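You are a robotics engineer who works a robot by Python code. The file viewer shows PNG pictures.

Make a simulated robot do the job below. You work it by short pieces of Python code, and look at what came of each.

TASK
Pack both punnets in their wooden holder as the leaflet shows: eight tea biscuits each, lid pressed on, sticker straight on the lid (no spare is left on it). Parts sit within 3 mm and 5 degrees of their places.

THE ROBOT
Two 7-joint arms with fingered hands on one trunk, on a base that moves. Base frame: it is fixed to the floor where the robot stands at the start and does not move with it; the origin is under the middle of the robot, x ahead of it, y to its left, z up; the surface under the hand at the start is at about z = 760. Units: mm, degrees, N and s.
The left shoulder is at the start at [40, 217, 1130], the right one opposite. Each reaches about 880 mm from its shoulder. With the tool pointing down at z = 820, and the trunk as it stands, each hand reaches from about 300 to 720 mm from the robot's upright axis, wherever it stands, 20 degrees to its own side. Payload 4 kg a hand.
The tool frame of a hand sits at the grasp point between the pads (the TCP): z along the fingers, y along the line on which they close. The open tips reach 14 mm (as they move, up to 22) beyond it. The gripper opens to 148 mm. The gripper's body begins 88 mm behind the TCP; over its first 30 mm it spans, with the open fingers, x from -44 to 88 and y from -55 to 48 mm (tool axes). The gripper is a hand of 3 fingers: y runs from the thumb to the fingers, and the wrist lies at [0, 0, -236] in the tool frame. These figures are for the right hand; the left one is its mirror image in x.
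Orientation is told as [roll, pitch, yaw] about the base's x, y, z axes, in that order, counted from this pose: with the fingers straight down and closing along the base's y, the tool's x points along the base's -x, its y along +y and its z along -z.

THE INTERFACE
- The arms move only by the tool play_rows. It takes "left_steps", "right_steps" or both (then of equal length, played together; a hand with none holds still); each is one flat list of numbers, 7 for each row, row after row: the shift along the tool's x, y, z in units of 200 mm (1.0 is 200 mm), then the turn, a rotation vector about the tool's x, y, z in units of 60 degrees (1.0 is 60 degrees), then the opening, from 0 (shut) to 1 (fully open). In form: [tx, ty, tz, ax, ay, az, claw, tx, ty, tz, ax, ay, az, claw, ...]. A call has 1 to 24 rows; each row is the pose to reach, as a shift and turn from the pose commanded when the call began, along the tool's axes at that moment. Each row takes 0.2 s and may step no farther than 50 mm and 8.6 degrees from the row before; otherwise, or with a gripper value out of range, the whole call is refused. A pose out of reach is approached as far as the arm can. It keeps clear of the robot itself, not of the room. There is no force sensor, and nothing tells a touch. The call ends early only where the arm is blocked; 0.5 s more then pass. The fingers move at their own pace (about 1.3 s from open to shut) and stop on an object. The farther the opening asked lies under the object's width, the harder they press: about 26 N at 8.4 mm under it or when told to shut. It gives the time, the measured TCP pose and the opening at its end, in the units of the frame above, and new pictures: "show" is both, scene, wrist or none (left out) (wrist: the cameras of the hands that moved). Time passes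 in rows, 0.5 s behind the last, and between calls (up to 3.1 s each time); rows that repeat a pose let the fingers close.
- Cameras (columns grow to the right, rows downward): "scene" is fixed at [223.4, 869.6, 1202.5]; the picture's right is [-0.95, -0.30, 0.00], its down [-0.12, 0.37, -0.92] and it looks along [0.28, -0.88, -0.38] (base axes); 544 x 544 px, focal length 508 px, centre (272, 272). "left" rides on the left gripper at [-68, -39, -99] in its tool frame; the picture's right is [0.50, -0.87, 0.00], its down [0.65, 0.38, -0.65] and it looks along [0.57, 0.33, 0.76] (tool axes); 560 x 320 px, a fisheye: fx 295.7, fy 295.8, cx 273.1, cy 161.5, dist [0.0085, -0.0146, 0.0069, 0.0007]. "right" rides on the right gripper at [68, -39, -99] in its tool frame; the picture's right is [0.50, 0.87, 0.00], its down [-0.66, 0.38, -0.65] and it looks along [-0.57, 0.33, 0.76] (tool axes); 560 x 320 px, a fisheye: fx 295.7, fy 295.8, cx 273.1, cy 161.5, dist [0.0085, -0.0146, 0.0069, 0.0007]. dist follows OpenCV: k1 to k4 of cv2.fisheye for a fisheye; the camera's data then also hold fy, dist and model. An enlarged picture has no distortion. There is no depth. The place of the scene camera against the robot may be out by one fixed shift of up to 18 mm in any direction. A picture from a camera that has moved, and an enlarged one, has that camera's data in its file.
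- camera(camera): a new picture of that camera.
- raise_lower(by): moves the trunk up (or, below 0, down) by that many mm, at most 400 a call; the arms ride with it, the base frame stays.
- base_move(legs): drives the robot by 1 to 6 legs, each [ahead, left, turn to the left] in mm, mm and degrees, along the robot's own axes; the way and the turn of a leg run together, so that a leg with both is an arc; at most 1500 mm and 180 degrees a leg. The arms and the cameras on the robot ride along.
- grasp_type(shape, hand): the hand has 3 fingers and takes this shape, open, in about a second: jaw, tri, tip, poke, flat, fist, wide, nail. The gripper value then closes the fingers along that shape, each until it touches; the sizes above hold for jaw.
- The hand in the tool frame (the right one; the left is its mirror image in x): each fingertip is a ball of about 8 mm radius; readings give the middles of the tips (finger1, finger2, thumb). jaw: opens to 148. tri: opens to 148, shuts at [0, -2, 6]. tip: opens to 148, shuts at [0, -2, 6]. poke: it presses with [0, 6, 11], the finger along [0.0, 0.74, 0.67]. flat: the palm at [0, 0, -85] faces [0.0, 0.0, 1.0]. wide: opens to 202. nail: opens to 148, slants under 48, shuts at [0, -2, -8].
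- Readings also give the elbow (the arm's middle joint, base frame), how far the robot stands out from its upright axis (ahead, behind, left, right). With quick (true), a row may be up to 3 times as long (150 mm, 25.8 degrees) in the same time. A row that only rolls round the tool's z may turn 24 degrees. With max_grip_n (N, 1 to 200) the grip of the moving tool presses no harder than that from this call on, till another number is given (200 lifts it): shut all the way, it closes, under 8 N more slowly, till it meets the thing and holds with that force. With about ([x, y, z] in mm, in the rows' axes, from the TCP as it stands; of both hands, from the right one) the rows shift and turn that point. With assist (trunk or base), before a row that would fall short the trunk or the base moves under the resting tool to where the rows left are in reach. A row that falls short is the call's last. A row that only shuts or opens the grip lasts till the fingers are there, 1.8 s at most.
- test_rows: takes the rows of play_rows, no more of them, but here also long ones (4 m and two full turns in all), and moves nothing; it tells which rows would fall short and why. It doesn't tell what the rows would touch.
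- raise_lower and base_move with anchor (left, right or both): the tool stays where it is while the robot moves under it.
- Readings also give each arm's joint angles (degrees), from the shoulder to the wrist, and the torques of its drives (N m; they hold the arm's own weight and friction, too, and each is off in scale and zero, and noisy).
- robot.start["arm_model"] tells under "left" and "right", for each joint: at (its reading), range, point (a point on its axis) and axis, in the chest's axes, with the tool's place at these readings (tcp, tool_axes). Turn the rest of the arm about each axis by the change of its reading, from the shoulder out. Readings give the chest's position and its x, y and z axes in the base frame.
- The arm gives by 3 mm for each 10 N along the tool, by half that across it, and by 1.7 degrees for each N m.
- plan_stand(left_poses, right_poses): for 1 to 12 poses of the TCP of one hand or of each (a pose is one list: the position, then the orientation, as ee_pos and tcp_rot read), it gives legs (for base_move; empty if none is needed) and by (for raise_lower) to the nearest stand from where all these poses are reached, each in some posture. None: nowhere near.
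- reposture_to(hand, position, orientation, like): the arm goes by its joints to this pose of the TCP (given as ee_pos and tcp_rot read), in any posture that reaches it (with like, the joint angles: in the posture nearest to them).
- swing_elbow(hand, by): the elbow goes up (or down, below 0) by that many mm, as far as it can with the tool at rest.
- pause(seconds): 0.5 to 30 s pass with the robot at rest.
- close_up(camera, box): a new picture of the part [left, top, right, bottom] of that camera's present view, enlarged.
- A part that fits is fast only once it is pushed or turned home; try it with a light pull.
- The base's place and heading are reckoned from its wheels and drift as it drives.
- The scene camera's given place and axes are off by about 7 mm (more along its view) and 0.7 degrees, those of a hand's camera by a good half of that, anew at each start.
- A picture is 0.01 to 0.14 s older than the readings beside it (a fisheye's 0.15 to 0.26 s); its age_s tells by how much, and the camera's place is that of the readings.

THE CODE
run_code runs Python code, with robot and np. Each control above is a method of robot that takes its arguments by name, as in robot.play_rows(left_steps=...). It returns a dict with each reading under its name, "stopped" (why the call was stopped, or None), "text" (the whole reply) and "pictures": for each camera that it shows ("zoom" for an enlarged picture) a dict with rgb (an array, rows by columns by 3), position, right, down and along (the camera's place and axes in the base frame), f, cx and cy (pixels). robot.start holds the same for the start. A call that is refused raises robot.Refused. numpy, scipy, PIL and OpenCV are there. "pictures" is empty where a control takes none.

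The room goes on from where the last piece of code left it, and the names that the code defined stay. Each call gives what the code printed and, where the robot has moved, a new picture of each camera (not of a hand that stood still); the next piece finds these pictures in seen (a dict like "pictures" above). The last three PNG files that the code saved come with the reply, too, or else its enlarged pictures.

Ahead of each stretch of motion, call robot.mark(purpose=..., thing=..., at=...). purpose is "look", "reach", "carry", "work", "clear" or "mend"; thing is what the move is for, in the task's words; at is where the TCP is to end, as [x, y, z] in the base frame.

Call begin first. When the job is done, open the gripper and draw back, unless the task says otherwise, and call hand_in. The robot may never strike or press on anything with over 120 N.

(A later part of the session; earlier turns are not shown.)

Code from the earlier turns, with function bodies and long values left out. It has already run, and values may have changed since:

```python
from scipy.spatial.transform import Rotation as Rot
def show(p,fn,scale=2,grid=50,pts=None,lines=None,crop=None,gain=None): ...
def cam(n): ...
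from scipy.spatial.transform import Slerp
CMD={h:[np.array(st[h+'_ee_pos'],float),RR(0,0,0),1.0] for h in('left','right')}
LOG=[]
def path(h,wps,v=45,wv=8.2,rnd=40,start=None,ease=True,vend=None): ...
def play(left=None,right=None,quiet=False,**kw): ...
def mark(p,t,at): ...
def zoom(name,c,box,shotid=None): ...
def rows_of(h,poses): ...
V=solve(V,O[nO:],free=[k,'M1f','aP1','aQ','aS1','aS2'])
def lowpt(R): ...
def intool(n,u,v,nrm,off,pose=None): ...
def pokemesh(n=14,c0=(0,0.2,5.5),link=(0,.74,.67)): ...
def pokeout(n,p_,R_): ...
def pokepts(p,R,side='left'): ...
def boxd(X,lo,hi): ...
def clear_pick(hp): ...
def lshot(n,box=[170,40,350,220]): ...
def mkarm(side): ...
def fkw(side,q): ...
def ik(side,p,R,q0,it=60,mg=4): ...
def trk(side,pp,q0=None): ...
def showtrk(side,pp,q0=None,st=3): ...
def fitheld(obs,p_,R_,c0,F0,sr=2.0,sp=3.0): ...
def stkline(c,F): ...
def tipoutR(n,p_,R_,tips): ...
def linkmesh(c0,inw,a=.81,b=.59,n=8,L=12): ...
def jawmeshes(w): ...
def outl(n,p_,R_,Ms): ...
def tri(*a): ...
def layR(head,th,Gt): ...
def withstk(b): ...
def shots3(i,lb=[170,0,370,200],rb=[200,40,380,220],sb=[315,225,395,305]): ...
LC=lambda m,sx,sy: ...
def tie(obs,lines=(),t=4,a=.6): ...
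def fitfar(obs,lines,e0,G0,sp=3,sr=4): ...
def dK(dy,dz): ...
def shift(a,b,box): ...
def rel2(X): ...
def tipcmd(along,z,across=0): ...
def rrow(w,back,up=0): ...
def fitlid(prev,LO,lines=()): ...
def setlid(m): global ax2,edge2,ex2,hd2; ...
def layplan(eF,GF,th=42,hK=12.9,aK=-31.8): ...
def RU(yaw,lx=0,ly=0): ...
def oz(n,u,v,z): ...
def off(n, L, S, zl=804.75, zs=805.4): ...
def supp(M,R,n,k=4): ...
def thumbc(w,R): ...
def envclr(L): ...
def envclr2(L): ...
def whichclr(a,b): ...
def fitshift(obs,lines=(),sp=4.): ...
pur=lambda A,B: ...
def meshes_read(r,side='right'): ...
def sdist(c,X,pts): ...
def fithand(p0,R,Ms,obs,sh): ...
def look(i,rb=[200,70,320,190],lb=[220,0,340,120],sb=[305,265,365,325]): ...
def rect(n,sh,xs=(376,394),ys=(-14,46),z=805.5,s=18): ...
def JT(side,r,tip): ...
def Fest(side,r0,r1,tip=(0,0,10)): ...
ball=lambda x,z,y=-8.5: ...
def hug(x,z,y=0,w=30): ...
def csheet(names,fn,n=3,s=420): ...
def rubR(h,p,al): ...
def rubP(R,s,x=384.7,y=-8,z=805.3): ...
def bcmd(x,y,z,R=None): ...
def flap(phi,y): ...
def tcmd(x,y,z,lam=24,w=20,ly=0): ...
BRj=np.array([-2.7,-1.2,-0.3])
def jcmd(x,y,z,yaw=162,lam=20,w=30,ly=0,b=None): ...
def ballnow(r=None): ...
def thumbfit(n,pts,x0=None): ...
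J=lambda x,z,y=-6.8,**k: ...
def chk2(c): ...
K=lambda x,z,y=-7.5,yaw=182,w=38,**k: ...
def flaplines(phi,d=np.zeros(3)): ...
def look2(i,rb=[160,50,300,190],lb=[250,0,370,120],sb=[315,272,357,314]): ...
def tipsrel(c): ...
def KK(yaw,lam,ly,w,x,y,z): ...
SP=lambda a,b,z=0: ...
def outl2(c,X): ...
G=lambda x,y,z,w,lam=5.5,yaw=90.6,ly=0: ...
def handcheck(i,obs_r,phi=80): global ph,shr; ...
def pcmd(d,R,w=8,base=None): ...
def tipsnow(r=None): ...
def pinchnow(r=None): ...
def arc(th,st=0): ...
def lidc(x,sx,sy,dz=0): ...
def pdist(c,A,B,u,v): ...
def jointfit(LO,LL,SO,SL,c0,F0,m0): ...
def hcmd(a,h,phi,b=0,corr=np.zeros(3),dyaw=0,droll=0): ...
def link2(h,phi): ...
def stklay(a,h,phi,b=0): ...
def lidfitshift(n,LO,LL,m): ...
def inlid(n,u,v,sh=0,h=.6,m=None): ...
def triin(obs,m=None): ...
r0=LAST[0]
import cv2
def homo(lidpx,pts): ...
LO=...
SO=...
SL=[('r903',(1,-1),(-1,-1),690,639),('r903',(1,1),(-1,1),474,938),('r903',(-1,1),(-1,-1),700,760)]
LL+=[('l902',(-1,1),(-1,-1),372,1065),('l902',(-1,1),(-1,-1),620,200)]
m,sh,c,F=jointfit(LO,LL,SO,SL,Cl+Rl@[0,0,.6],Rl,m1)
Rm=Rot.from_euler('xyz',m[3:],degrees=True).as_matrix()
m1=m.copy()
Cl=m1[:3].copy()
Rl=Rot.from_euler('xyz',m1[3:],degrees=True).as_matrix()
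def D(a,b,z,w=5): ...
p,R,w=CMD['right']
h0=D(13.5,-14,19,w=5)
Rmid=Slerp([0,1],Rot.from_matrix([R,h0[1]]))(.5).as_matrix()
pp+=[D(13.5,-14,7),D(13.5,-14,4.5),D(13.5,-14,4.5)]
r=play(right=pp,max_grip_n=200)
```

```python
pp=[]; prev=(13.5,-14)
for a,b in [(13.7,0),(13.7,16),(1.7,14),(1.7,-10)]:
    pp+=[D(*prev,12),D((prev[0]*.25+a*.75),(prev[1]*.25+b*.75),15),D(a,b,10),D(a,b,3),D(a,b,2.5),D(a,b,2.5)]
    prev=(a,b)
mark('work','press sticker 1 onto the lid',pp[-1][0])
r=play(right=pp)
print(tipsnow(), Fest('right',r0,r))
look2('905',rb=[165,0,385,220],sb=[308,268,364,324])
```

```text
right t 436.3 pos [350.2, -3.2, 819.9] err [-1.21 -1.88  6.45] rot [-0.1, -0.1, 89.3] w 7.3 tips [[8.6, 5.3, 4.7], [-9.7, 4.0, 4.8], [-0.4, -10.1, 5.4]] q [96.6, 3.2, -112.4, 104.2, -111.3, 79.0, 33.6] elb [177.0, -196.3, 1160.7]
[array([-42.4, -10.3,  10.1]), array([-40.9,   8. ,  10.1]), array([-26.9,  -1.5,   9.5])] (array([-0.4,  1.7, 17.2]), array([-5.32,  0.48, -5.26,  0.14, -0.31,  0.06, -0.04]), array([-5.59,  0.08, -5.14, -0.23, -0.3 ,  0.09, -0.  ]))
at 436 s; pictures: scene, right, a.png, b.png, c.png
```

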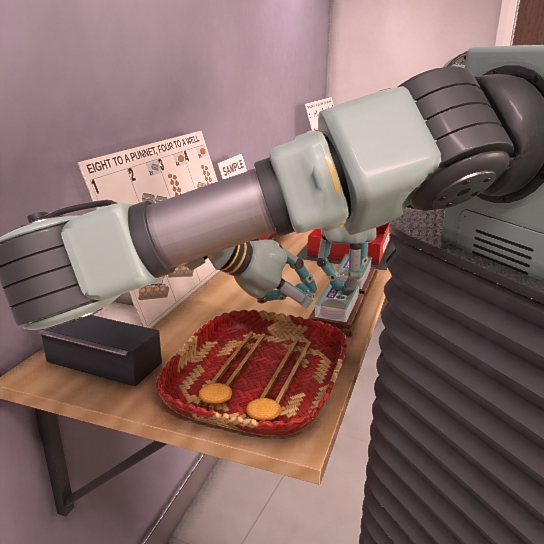

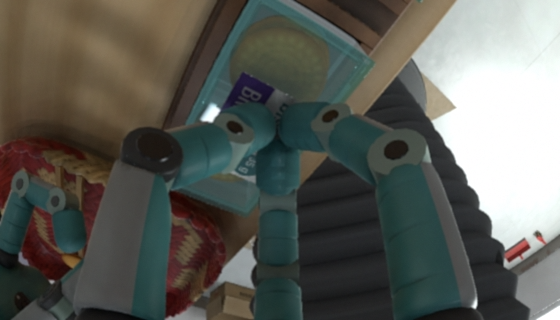

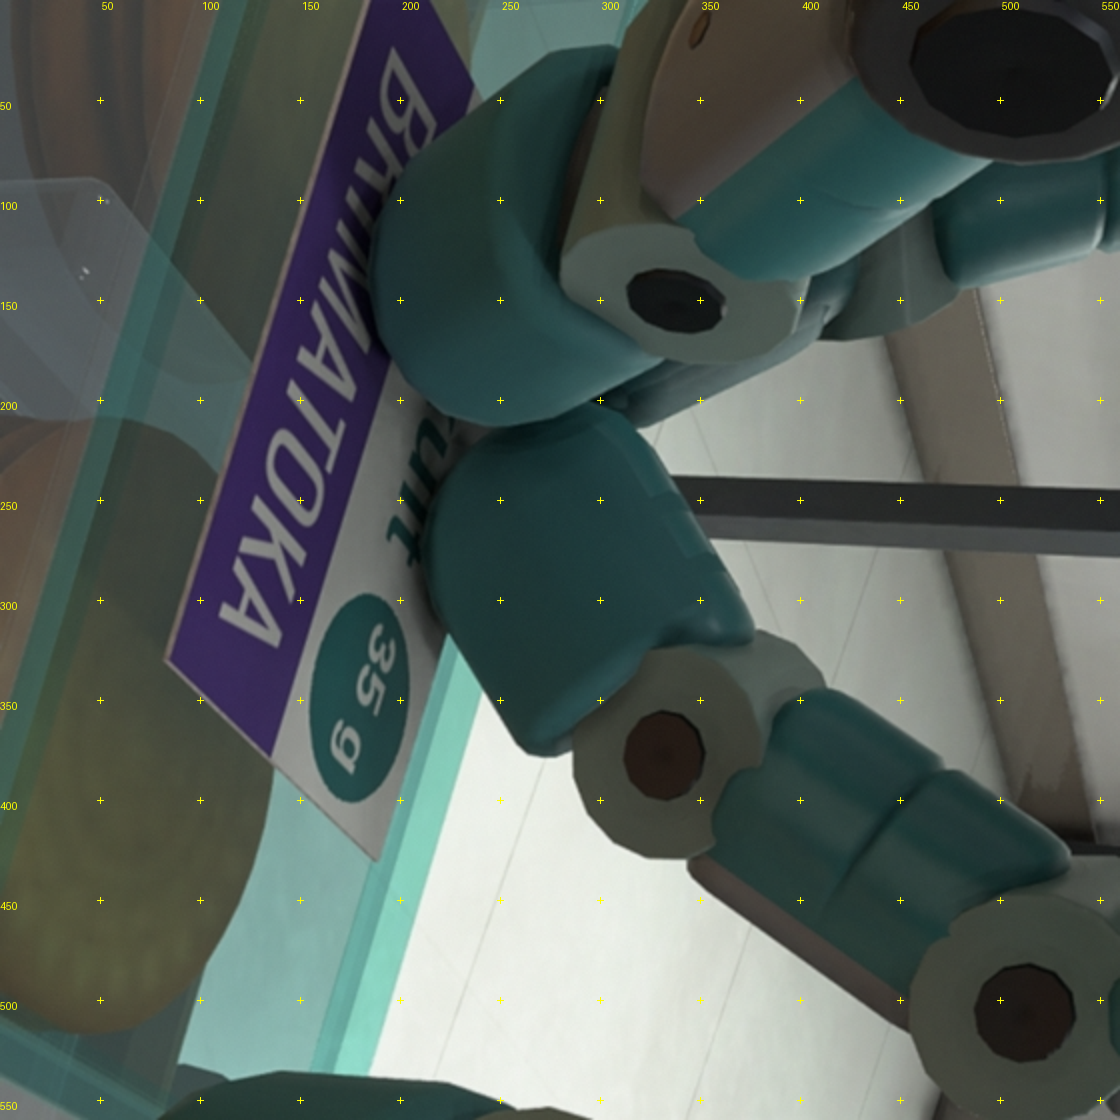

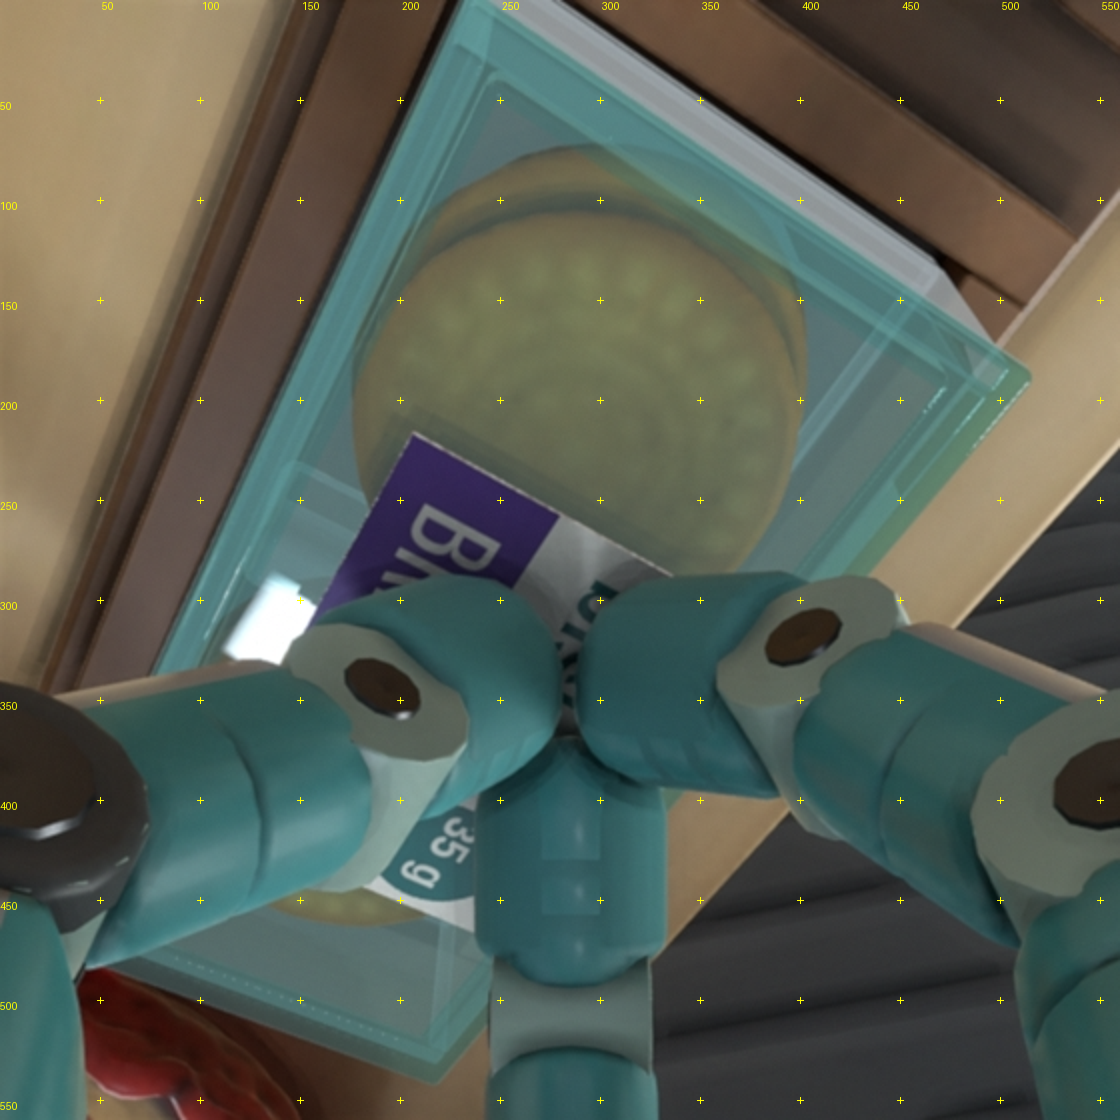

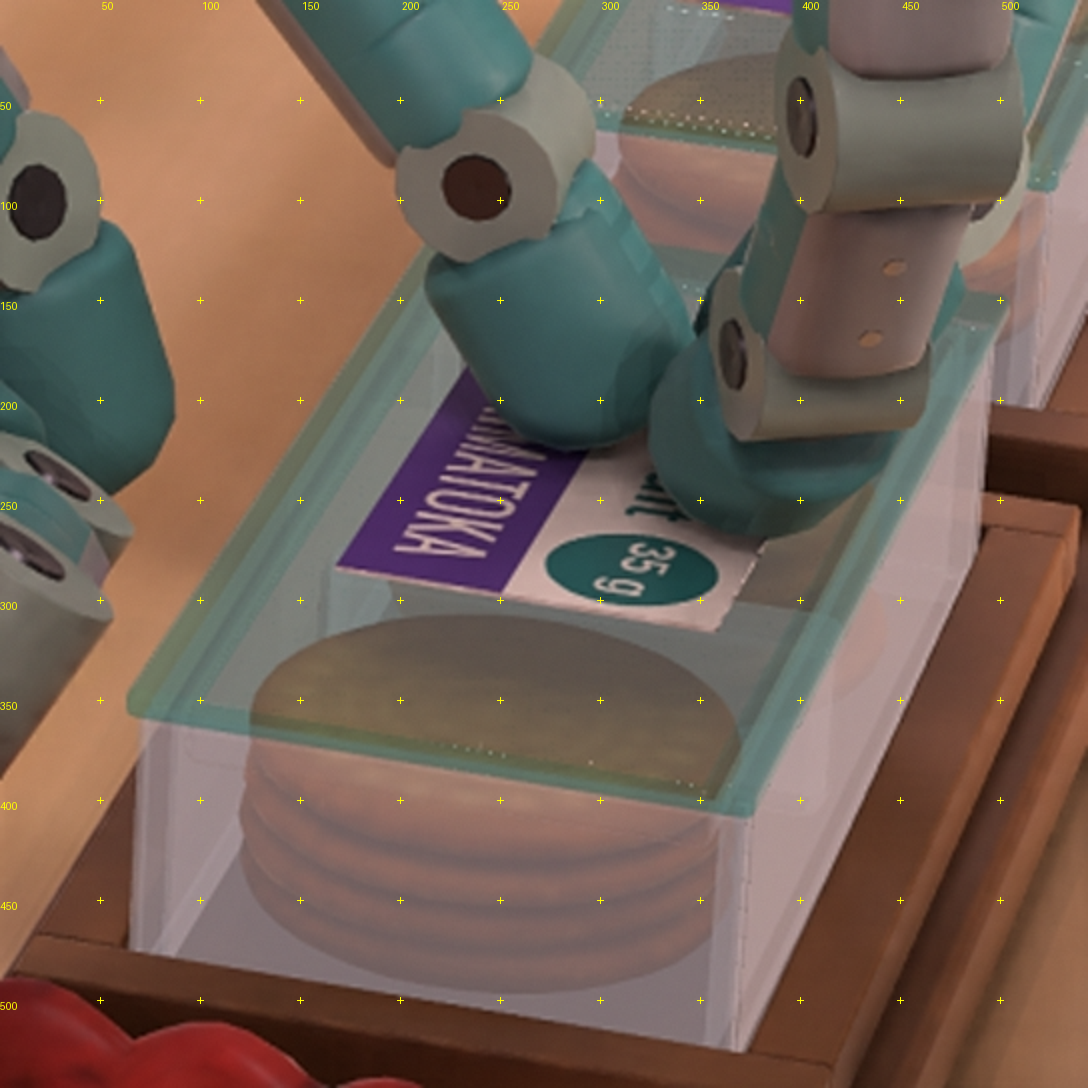

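```python
import linecache,re
ks=sorted([k for k in linecache.cache if k.startswith('code')],key=lambda s:int(re.sub(r'\D','',s) or 0))
print(len(ks))
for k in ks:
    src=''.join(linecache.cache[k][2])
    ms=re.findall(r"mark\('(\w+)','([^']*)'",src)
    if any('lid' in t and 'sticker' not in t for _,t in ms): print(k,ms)
```

```text
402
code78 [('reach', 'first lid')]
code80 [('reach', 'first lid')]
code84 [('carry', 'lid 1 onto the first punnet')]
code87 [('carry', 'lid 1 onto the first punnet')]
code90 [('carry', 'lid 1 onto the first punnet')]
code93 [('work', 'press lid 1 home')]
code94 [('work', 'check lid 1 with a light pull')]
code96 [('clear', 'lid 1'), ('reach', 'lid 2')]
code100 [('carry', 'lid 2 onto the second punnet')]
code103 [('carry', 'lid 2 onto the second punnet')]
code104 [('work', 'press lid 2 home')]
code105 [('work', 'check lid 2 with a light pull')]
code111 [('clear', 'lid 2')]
at 436 s; pictures: none, as the robot has not moved
```

```python
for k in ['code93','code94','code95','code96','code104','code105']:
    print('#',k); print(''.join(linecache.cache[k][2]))
for i,(r_,c_) in enumerate(LOG):
    for h in ('left','right'):
        e=np.array(r_[h+'_ee_pos'])-c_[h][0]
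        if e[2]>5 and r_[h+'_ee_pos'][2]<850: print(i,h,r_['t'],r_[h+'_ee_pos'],e.round(1),r_[h+'_width'],r_[h+'_shape'])
```

```text
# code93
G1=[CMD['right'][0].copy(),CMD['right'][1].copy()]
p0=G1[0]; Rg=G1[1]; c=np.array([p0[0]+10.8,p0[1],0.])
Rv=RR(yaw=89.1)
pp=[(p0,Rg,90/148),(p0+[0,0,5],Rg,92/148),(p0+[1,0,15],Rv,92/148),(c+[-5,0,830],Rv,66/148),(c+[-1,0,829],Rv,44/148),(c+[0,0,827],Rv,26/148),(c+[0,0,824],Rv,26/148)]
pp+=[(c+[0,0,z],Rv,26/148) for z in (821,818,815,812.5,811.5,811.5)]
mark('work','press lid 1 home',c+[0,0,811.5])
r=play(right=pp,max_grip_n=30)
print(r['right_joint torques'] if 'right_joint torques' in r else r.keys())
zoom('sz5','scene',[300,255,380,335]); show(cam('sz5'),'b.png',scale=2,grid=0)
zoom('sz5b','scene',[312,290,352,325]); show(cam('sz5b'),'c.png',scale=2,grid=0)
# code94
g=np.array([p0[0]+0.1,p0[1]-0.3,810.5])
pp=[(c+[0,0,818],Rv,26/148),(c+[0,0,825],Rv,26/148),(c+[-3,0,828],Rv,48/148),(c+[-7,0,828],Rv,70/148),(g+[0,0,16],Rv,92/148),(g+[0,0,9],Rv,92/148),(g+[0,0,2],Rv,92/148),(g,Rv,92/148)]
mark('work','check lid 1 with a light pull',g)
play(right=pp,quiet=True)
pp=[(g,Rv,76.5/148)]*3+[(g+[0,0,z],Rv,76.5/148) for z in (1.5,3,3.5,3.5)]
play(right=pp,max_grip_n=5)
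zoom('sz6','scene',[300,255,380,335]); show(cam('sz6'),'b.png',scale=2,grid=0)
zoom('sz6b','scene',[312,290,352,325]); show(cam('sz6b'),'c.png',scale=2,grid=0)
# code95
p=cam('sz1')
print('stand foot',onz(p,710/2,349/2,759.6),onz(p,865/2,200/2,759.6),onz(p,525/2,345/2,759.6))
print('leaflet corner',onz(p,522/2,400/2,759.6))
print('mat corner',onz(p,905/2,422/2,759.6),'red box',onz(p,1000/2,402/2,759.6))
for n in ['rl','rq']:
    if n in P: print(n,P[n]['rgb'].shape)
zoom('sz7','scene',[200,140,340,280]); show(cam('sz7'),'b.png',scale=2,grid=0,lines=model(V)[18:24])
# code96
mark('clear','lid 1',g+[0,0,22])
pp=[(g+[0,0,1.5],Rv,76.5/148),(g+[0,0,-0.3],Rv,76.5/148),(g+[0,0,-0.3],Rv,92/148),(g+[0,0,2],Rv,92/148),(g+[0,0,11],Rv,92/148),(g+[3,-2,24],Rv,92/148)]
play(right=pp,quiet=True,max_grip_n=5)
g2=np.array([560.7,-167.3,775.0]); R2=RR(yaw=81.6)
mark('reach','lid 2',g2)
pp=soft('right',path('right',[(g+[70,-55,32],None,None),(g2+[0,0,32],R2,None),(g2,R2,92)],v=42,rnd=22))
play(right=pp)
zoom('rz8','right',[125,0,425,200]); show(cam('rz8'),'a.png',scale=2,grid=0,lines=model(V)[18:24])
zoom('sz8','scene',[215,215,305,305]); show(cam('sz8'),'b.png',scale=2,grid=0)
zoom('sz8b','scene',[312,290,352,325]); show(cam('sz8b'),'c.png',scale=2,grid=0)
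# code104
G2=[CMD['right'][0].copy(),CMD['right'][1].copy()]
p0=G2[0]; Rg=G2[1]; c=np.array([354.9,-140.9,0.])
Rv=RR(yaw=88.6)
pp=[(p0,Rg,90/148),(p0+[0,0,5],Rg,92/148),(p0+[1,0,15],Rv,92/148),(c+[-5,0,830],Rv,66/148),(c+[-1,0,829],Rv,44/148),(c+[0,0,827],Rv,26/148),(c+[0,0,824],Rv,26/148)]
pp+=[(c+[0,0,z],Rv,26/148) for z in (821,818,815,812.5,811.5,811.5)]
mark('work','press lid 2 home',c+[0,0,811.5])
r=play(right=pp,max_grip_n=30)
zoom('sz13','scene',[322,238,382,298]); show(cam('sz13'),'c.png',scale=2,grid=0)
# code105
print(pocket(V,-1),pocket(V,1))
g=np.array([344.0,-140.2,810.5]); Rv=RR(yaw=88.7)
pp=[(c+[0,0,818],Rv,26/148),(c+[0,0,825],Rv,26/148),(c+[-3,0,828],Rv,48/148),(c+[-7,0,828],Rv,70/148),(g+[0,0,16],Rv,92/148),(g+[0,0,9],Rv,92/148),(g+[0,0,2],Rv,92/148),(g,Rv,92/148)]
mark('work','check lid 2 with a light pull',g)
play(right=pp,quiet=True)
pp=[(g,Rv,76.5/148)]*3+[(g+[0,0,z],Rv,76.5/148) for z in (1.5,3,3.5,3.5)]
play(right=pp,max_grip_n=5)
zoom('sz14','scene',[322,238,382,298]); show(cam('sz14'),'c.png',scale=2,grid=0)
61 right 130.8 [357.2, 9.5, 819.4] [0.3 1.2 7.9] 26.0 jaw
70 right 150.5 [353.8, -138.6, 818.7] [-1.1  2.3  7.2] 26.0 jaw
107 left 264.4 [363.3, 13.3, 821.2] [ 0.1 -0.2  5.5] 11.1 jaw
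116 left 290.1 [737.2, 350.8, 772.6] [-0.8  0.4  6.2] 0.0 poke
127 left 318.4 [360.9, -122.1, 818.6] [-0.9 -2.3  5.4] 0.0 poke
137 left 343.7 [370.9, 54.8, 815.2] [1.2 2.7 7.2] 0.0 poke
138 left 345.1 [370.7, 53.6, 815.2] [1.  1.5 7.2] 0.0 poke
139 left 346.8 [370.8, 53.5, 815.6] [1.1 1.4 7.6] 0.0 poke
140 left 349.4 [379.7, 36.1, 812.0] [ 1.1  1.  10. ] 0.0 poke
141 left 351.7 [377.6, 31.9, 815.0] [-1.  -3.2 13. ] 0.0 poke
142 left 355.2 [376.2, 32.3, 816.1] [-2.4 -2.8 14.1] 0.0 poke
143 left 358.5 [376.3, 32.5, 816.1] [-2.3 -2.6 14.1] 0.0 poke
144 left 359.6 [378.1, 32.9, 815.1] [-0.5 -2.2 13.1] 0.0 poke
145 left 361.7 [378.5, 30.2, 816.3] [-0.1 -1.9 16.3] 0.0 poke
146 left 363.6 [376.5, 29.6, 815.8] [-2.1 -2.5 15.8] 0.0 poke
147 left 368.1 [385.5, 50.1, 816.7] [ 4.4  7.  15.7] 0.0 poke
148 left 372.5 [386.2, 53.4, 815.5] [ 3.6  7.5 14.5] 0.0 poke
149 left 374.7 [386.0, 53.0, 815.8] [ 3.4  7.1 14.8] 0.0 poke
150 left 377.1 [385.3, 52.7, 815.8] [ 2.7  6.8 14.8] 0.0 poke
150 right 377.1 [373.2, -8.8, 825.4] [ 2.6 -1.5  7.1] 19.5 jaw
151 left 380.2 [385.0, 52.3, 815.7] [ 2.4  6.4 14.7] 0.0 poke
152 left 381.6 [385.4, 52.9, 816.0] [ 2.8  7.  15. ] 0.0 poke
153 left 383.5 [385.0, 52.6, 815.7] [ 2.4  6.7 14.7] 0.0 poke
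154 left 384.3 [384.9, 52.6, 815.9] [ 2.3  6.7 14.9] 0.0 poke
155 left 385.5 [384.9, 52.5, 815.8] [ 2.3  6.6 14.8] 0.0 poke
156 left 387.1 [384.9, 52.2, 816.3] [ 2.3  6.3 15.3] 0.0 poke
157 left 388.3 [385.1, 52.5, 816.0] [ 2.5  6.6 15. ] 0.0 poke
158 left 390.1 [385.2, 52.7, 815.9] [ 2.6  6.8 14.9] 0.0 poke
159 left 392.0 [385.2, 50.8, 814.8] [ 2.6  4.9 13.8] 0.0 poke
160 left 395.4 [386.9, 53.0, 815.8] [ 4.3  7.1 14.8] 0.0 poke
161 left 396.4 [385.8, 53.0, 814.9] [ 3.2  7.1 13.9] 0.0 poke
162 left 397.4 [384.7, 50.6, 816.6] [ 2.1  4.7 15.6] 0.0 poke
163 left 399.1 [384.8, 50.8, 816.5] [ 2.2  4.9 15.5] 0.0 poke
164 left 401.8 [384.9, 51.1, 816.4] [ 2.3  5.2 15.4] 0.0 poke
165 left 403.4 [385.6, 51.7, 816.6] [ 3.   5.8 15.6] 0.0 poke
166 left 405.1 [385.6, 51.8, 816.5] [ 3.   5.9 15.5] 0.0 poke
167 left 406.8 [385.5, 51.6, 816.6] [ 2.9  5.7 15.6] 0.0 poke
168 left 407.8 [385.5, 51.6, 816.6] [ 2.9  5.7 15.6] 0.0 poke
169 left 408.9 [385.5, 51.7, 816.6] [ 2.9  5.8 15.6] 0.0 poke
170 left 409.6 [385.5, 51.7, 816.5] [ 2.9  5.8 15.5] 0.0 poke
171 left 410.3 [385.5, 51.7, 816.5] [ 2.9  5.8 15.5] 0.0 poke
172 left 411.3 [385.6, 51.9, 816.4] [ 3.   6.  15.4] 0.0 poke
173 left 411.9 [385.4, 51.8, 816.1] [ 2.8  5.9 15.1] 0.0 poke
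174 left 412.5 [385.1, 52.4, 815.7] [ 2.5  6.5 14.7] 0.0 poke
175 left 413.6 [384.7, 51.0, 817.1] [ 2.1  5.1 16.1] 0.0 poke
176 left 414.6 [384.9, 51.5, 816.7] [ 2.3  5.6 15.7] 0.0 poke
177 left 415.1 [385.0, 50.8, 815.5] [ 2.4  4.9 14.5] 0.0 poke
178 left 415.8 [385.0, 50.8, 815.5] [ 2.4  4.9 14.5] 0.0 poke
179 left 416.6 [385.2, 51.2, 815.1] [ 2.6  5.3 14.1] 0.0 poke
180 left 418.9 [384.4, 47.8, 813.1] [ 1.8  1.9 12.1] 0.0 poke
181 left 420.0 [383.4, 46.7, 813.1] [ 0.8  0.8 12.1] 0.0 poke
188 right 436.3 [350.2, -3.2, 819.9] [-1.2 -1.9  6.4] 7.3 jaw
at 436 s; pictures: none, as the robot has not moved
```

```python
Rv=RU(88.9,0,0); c=np.array([360.4,7.4,0.])
p,R,w=CMD['right']
pp=[(p+[0,0,7],R,w),(p+[1,1,14],R,w),(c+[-2,-2,829],Rv,18/148),(c+[0,0,827],Rv,26/148),(c+[0,0,823],Rv,26/148)]
pp+=[(c+[0,0,z],Rv,26/148) for z in (819,815,812,810.5,810.5)]
print(robot.test_rows(right_steps=rows_of('right',pp))['text'])
mark('work','press lid 1 home',c+[0,0,810.5])
r=play(right=pp)
print(tipsnow(), Fest('right',r0,r))
look2('906',rb=[165,0,385,220],sb=[308,268,364,324])
```

```text
every row is in reach
right fingertips at the last pose, as now bent (base frame): [[354.0, -3.0, 805.0], [355.0, 14.0, 805.0], [369.0, 5.0, 805.0]]
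right t 438.5 pos [359.5, 5.1, 819.5] err [-0.9 -2.3  9. ] rot [0.0, 0.1, 89.2] w 27.5 tips [[18.0, 10.2, 5.3], [-18.1, 10.3, 5.1], [-0.3, -20.7, 6.6]] q [96.3, 1.0, -112.1, 101.8, -110.8, 79.6, 33.2] elb [185.6, -189.4, 1159.6]
[array([-38.2, -11.4,   9.2]), array([-37.7,  24.7,   9.3]), array([-7. ,  6.5,  7.8])] (array([-2.1, -0.7, 23. ]), array([-7.21, -1.63, -5.97, -0.11, -0.26, -0.55,  0.02]), array([-7.83, -1.18, -5.7 ,  0.02, -0.29, -0.53, -0.  ]))
at 439 s; pictures: scene, right, a.png, b.png, c.png
```

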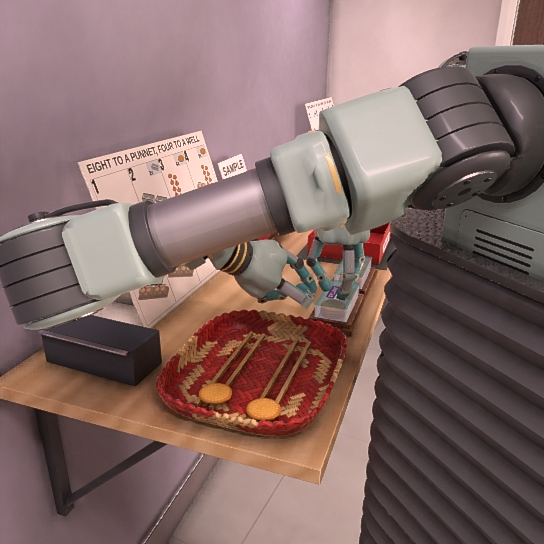

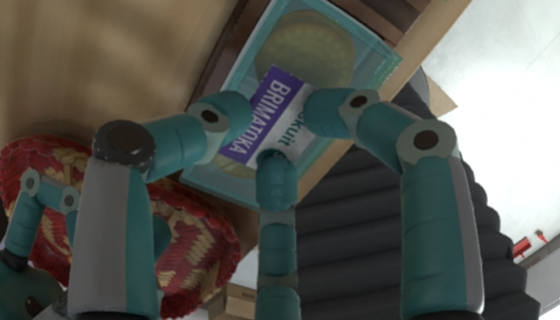

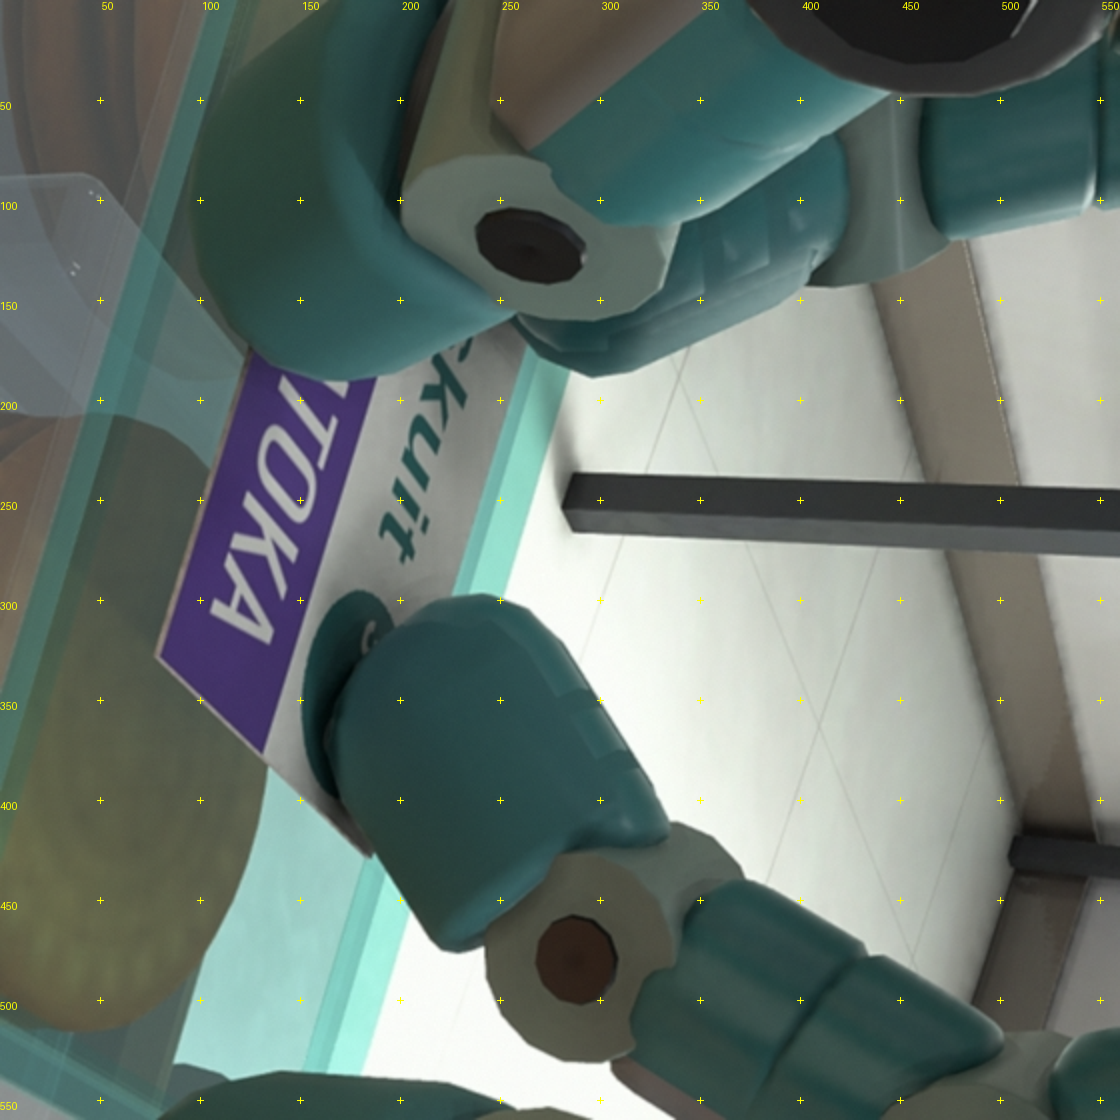

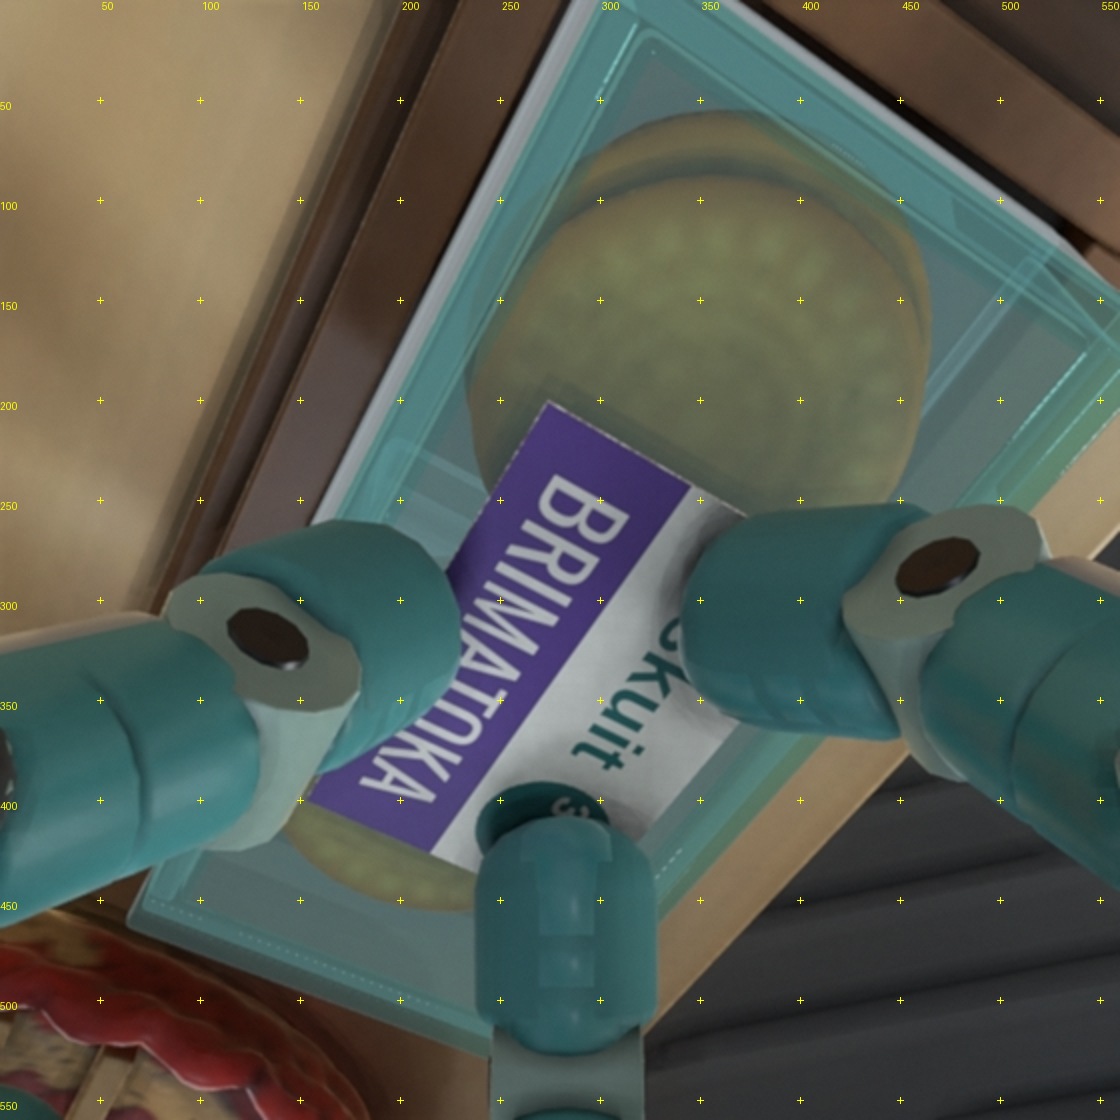

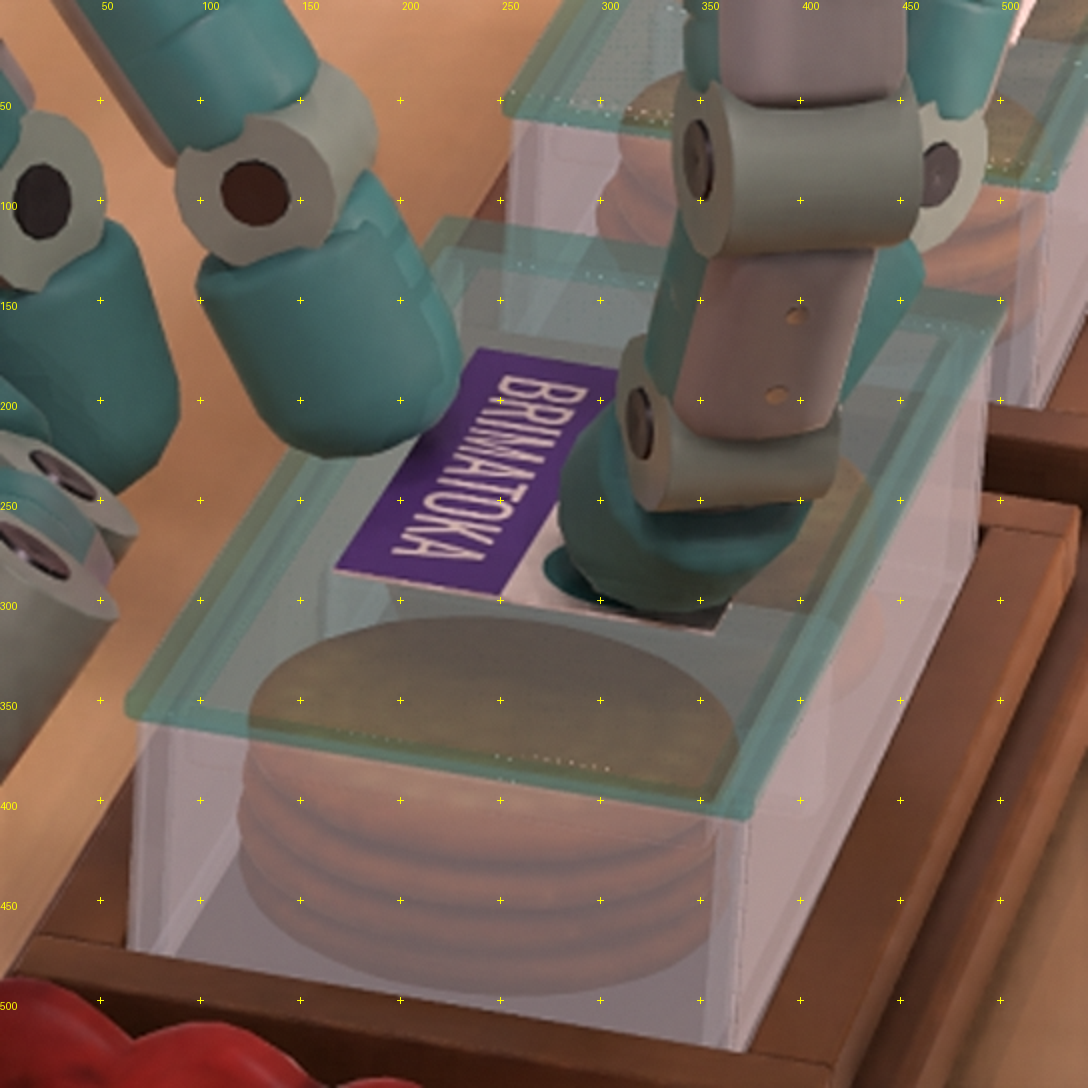

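```python
g=np.array([349.8,7.4,811.0])
pp=[(c+[0,0,818],Rv,26/148),(c+[0,0,826],Rv,26/148),(c+[-3,0,829],Rv,48/148),(c+[-7,0,829],Rv,70/148),(g+[0,0,17],Rv,94/148),(g+[0,0,10],Rv,94/148),(g+[0,0,2],Rv,94/148),(g,Rv,94/148)]
pl=path('left',[([420,125,900],None,None),([440,170,945],None,None)],v=30)
print(len(pl),len(pp))
pl=pl+[pl[-1]]*(len(pp)-len(pl))
print(robot.test_rows(right_steps=rows_of('right',pp),left_steps=rows_of('left',pl))['text'])
```

```text
7 8
every row is in reach
left fingertips at the last pose, as now bent (base frame): [[473.0, 188.0, 950.0], [446.0, 205.0, 959.0], [437.0, 166.0, 942.0]]
right fingertips at the last pose, as now bent (base frame): [[338.0, -14.0, 805.0], [339.0, 23.0, 805.0], [370.0, 5.0, 804.0]]
at 439 s; pictures: scene
```

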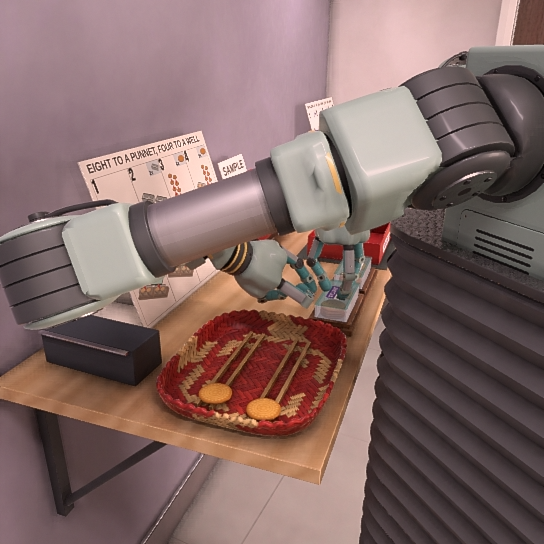

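```python
mark('work','check lid 1 with a light pull',g)
r=play(right=pp,left=pl)
print(tipsnow(), Fest('right',r0,r))
zoom('s907','scene',[300,262,372,334]); show(cam('s907'),'c.png',scale=2,grid=50)
zoom('r907','right',[150,0,400,250]); show(cam('r907'),'b.png',scale=2,grid=50)
```

```text
left t 440.5 pos [439.1, 171.0, 946.1] err [-0.9  1.   1.1] rot [-56.5, 17.0, -31.2] w 0.0 tips [[-17.0, 9.0, -32.8], [16.1, 9.3, -32.6], [-0.6, 0.2, 6.3]] q [47.6, 85.8, -58.0, 123.6, -60.1, 62.0, -69.8] elb [502.2, 587.7, 1106.4]
right t 440.5 pos [349.0, 5.0, 809.0] err [-0.8 -2.4 -2. ] rot [0.1, 0.0, 89.2] w 93.7 tips [[46.7, 27.5, 5.9], [-47.0, 26.8, 6.0], [0.4, -55.5, 5.8]] q [95.4, 1.9, -113.0, 104.3, -112.6, 78.8, 35.6] elb [179.3, -190.0, 1153.6]
[array([-66.4, -39.9,  -1.9]), array([-64.4,  53.8,  -2. ]), array([17.3,  5.2, -1.9])] (array([-0.5, -0.8,  0.7]), array([-0.68, -1.09,  0.35,  0.44, -0.1 , -0.13,  0.03]), array([-0.3 , -0.35,  0.14,  0.02, -0.01, -0.19, -0.  ]))
at 441 s; pictures: scene, right, left, c.png, b.png
```

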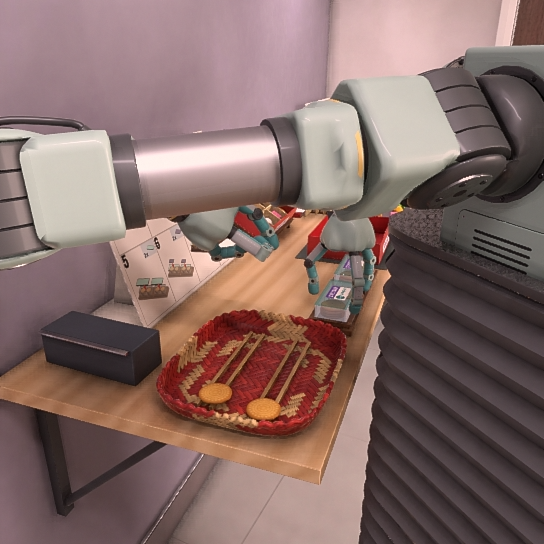

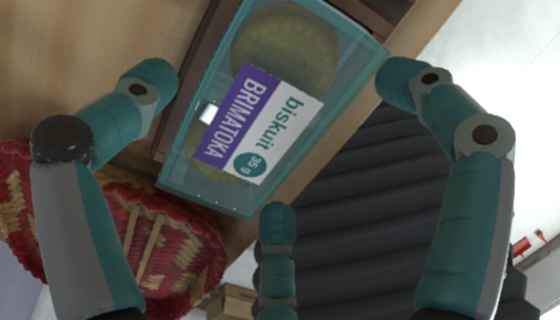

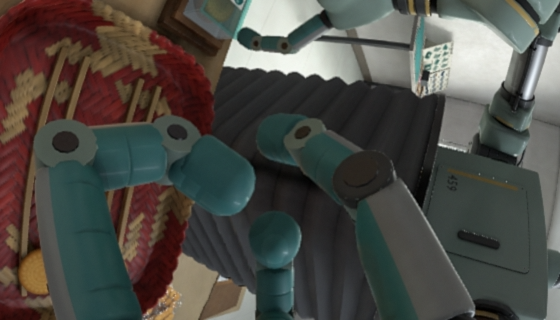

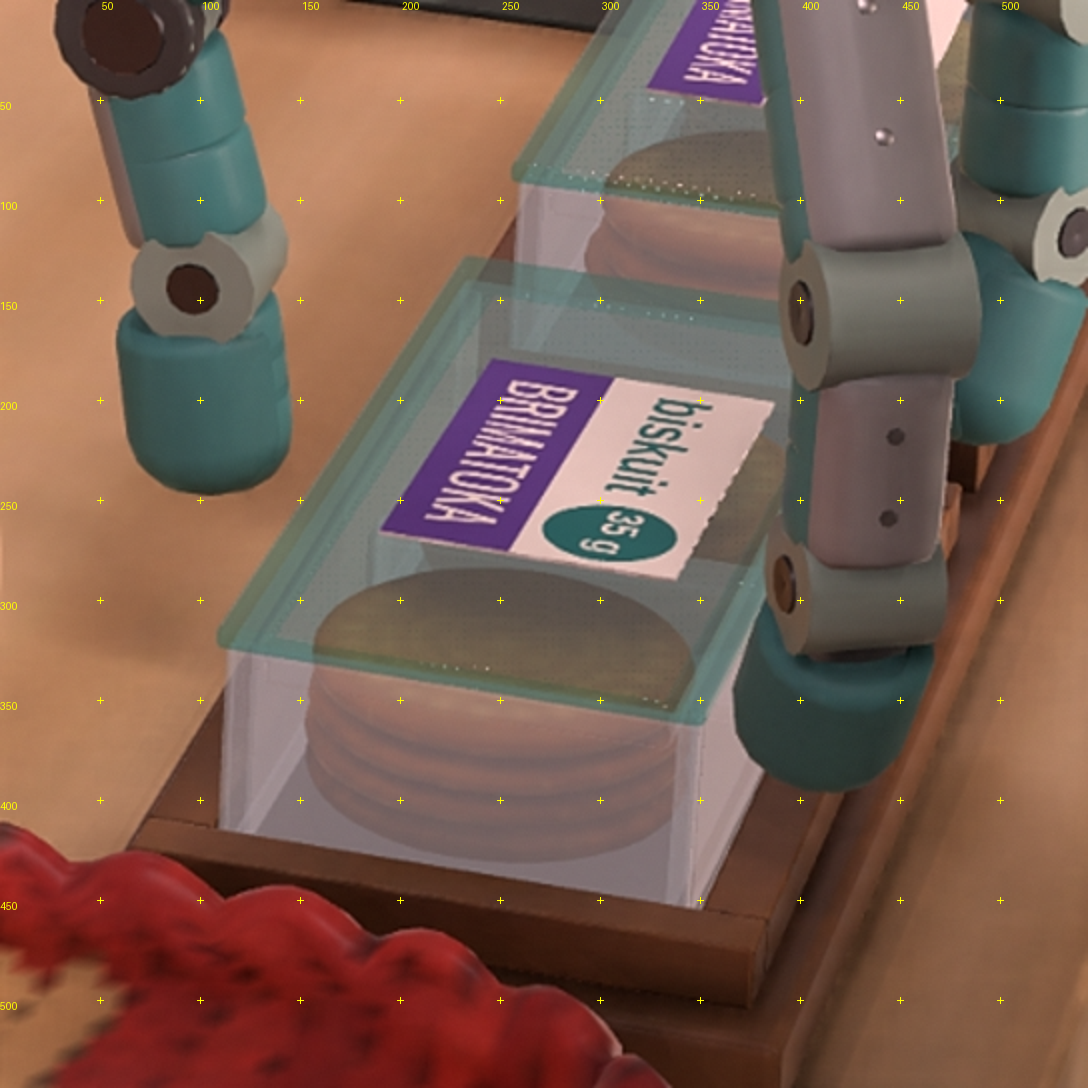

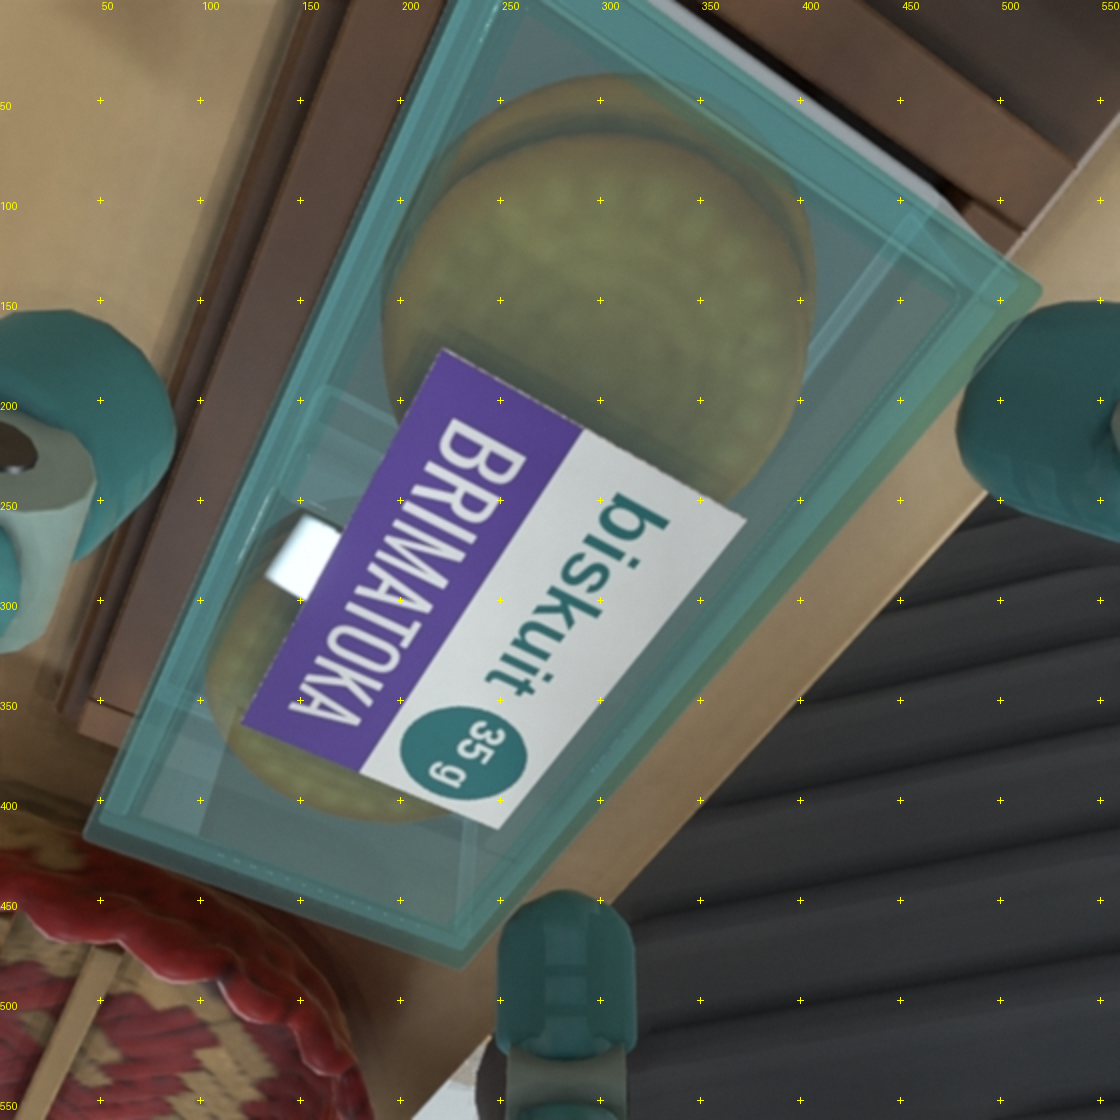

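```python
zoom('s908a','scene',[312,292,356,326]); show(cam('s908a'),'b.png',scale=2,grid=25)
g=np.array([348.8,7.6,811.5])
pp=[(g,Rv,76.5/148)]*3+[(g+[0,0,z],Rv,76.5/148) for z in (1.5,3,4,4)]
r=play(right=pp,max_grip_n=5)
print(tipsnow(), Fest('right',r0,r))
zoom('s908b','scene',[312,292,356,326]); show(cam('s908b'),'c.png',scale=2,grid=25)
```

```text
right t 442.5 pos [350.1, 5.1, 814.5] err [ 1.3 -2.5 -1. ] rot [0.1, 0.0, 89.2] w 76.7 tips [[38.8, 22.5, 6.6], [-38.2, 22.5, 5.3], [0.3, -47.2, 5.4]] q [95.9, 2.0, -112.6, 104.7, -112.3, 79.2, 35.6] elb [180.7, -189.2, 1156.5]
[array([-60.2, -32. ,   2.9]), array([-59.1,  45. ,   4.2]), array([10.1,  5.5,  4. ])] (array([-0.3, -0.8, -1.1]), array([-0.32,  0.18,  0.84, -0.13,  0.05, -0.14,  0.  ]), array([ 0.28, -0.3 ,  0.6 ,  0.07,  0.04, -0.15,  0.  ]))
at 443 s; pictures: scene, right, b.png, c.png
```

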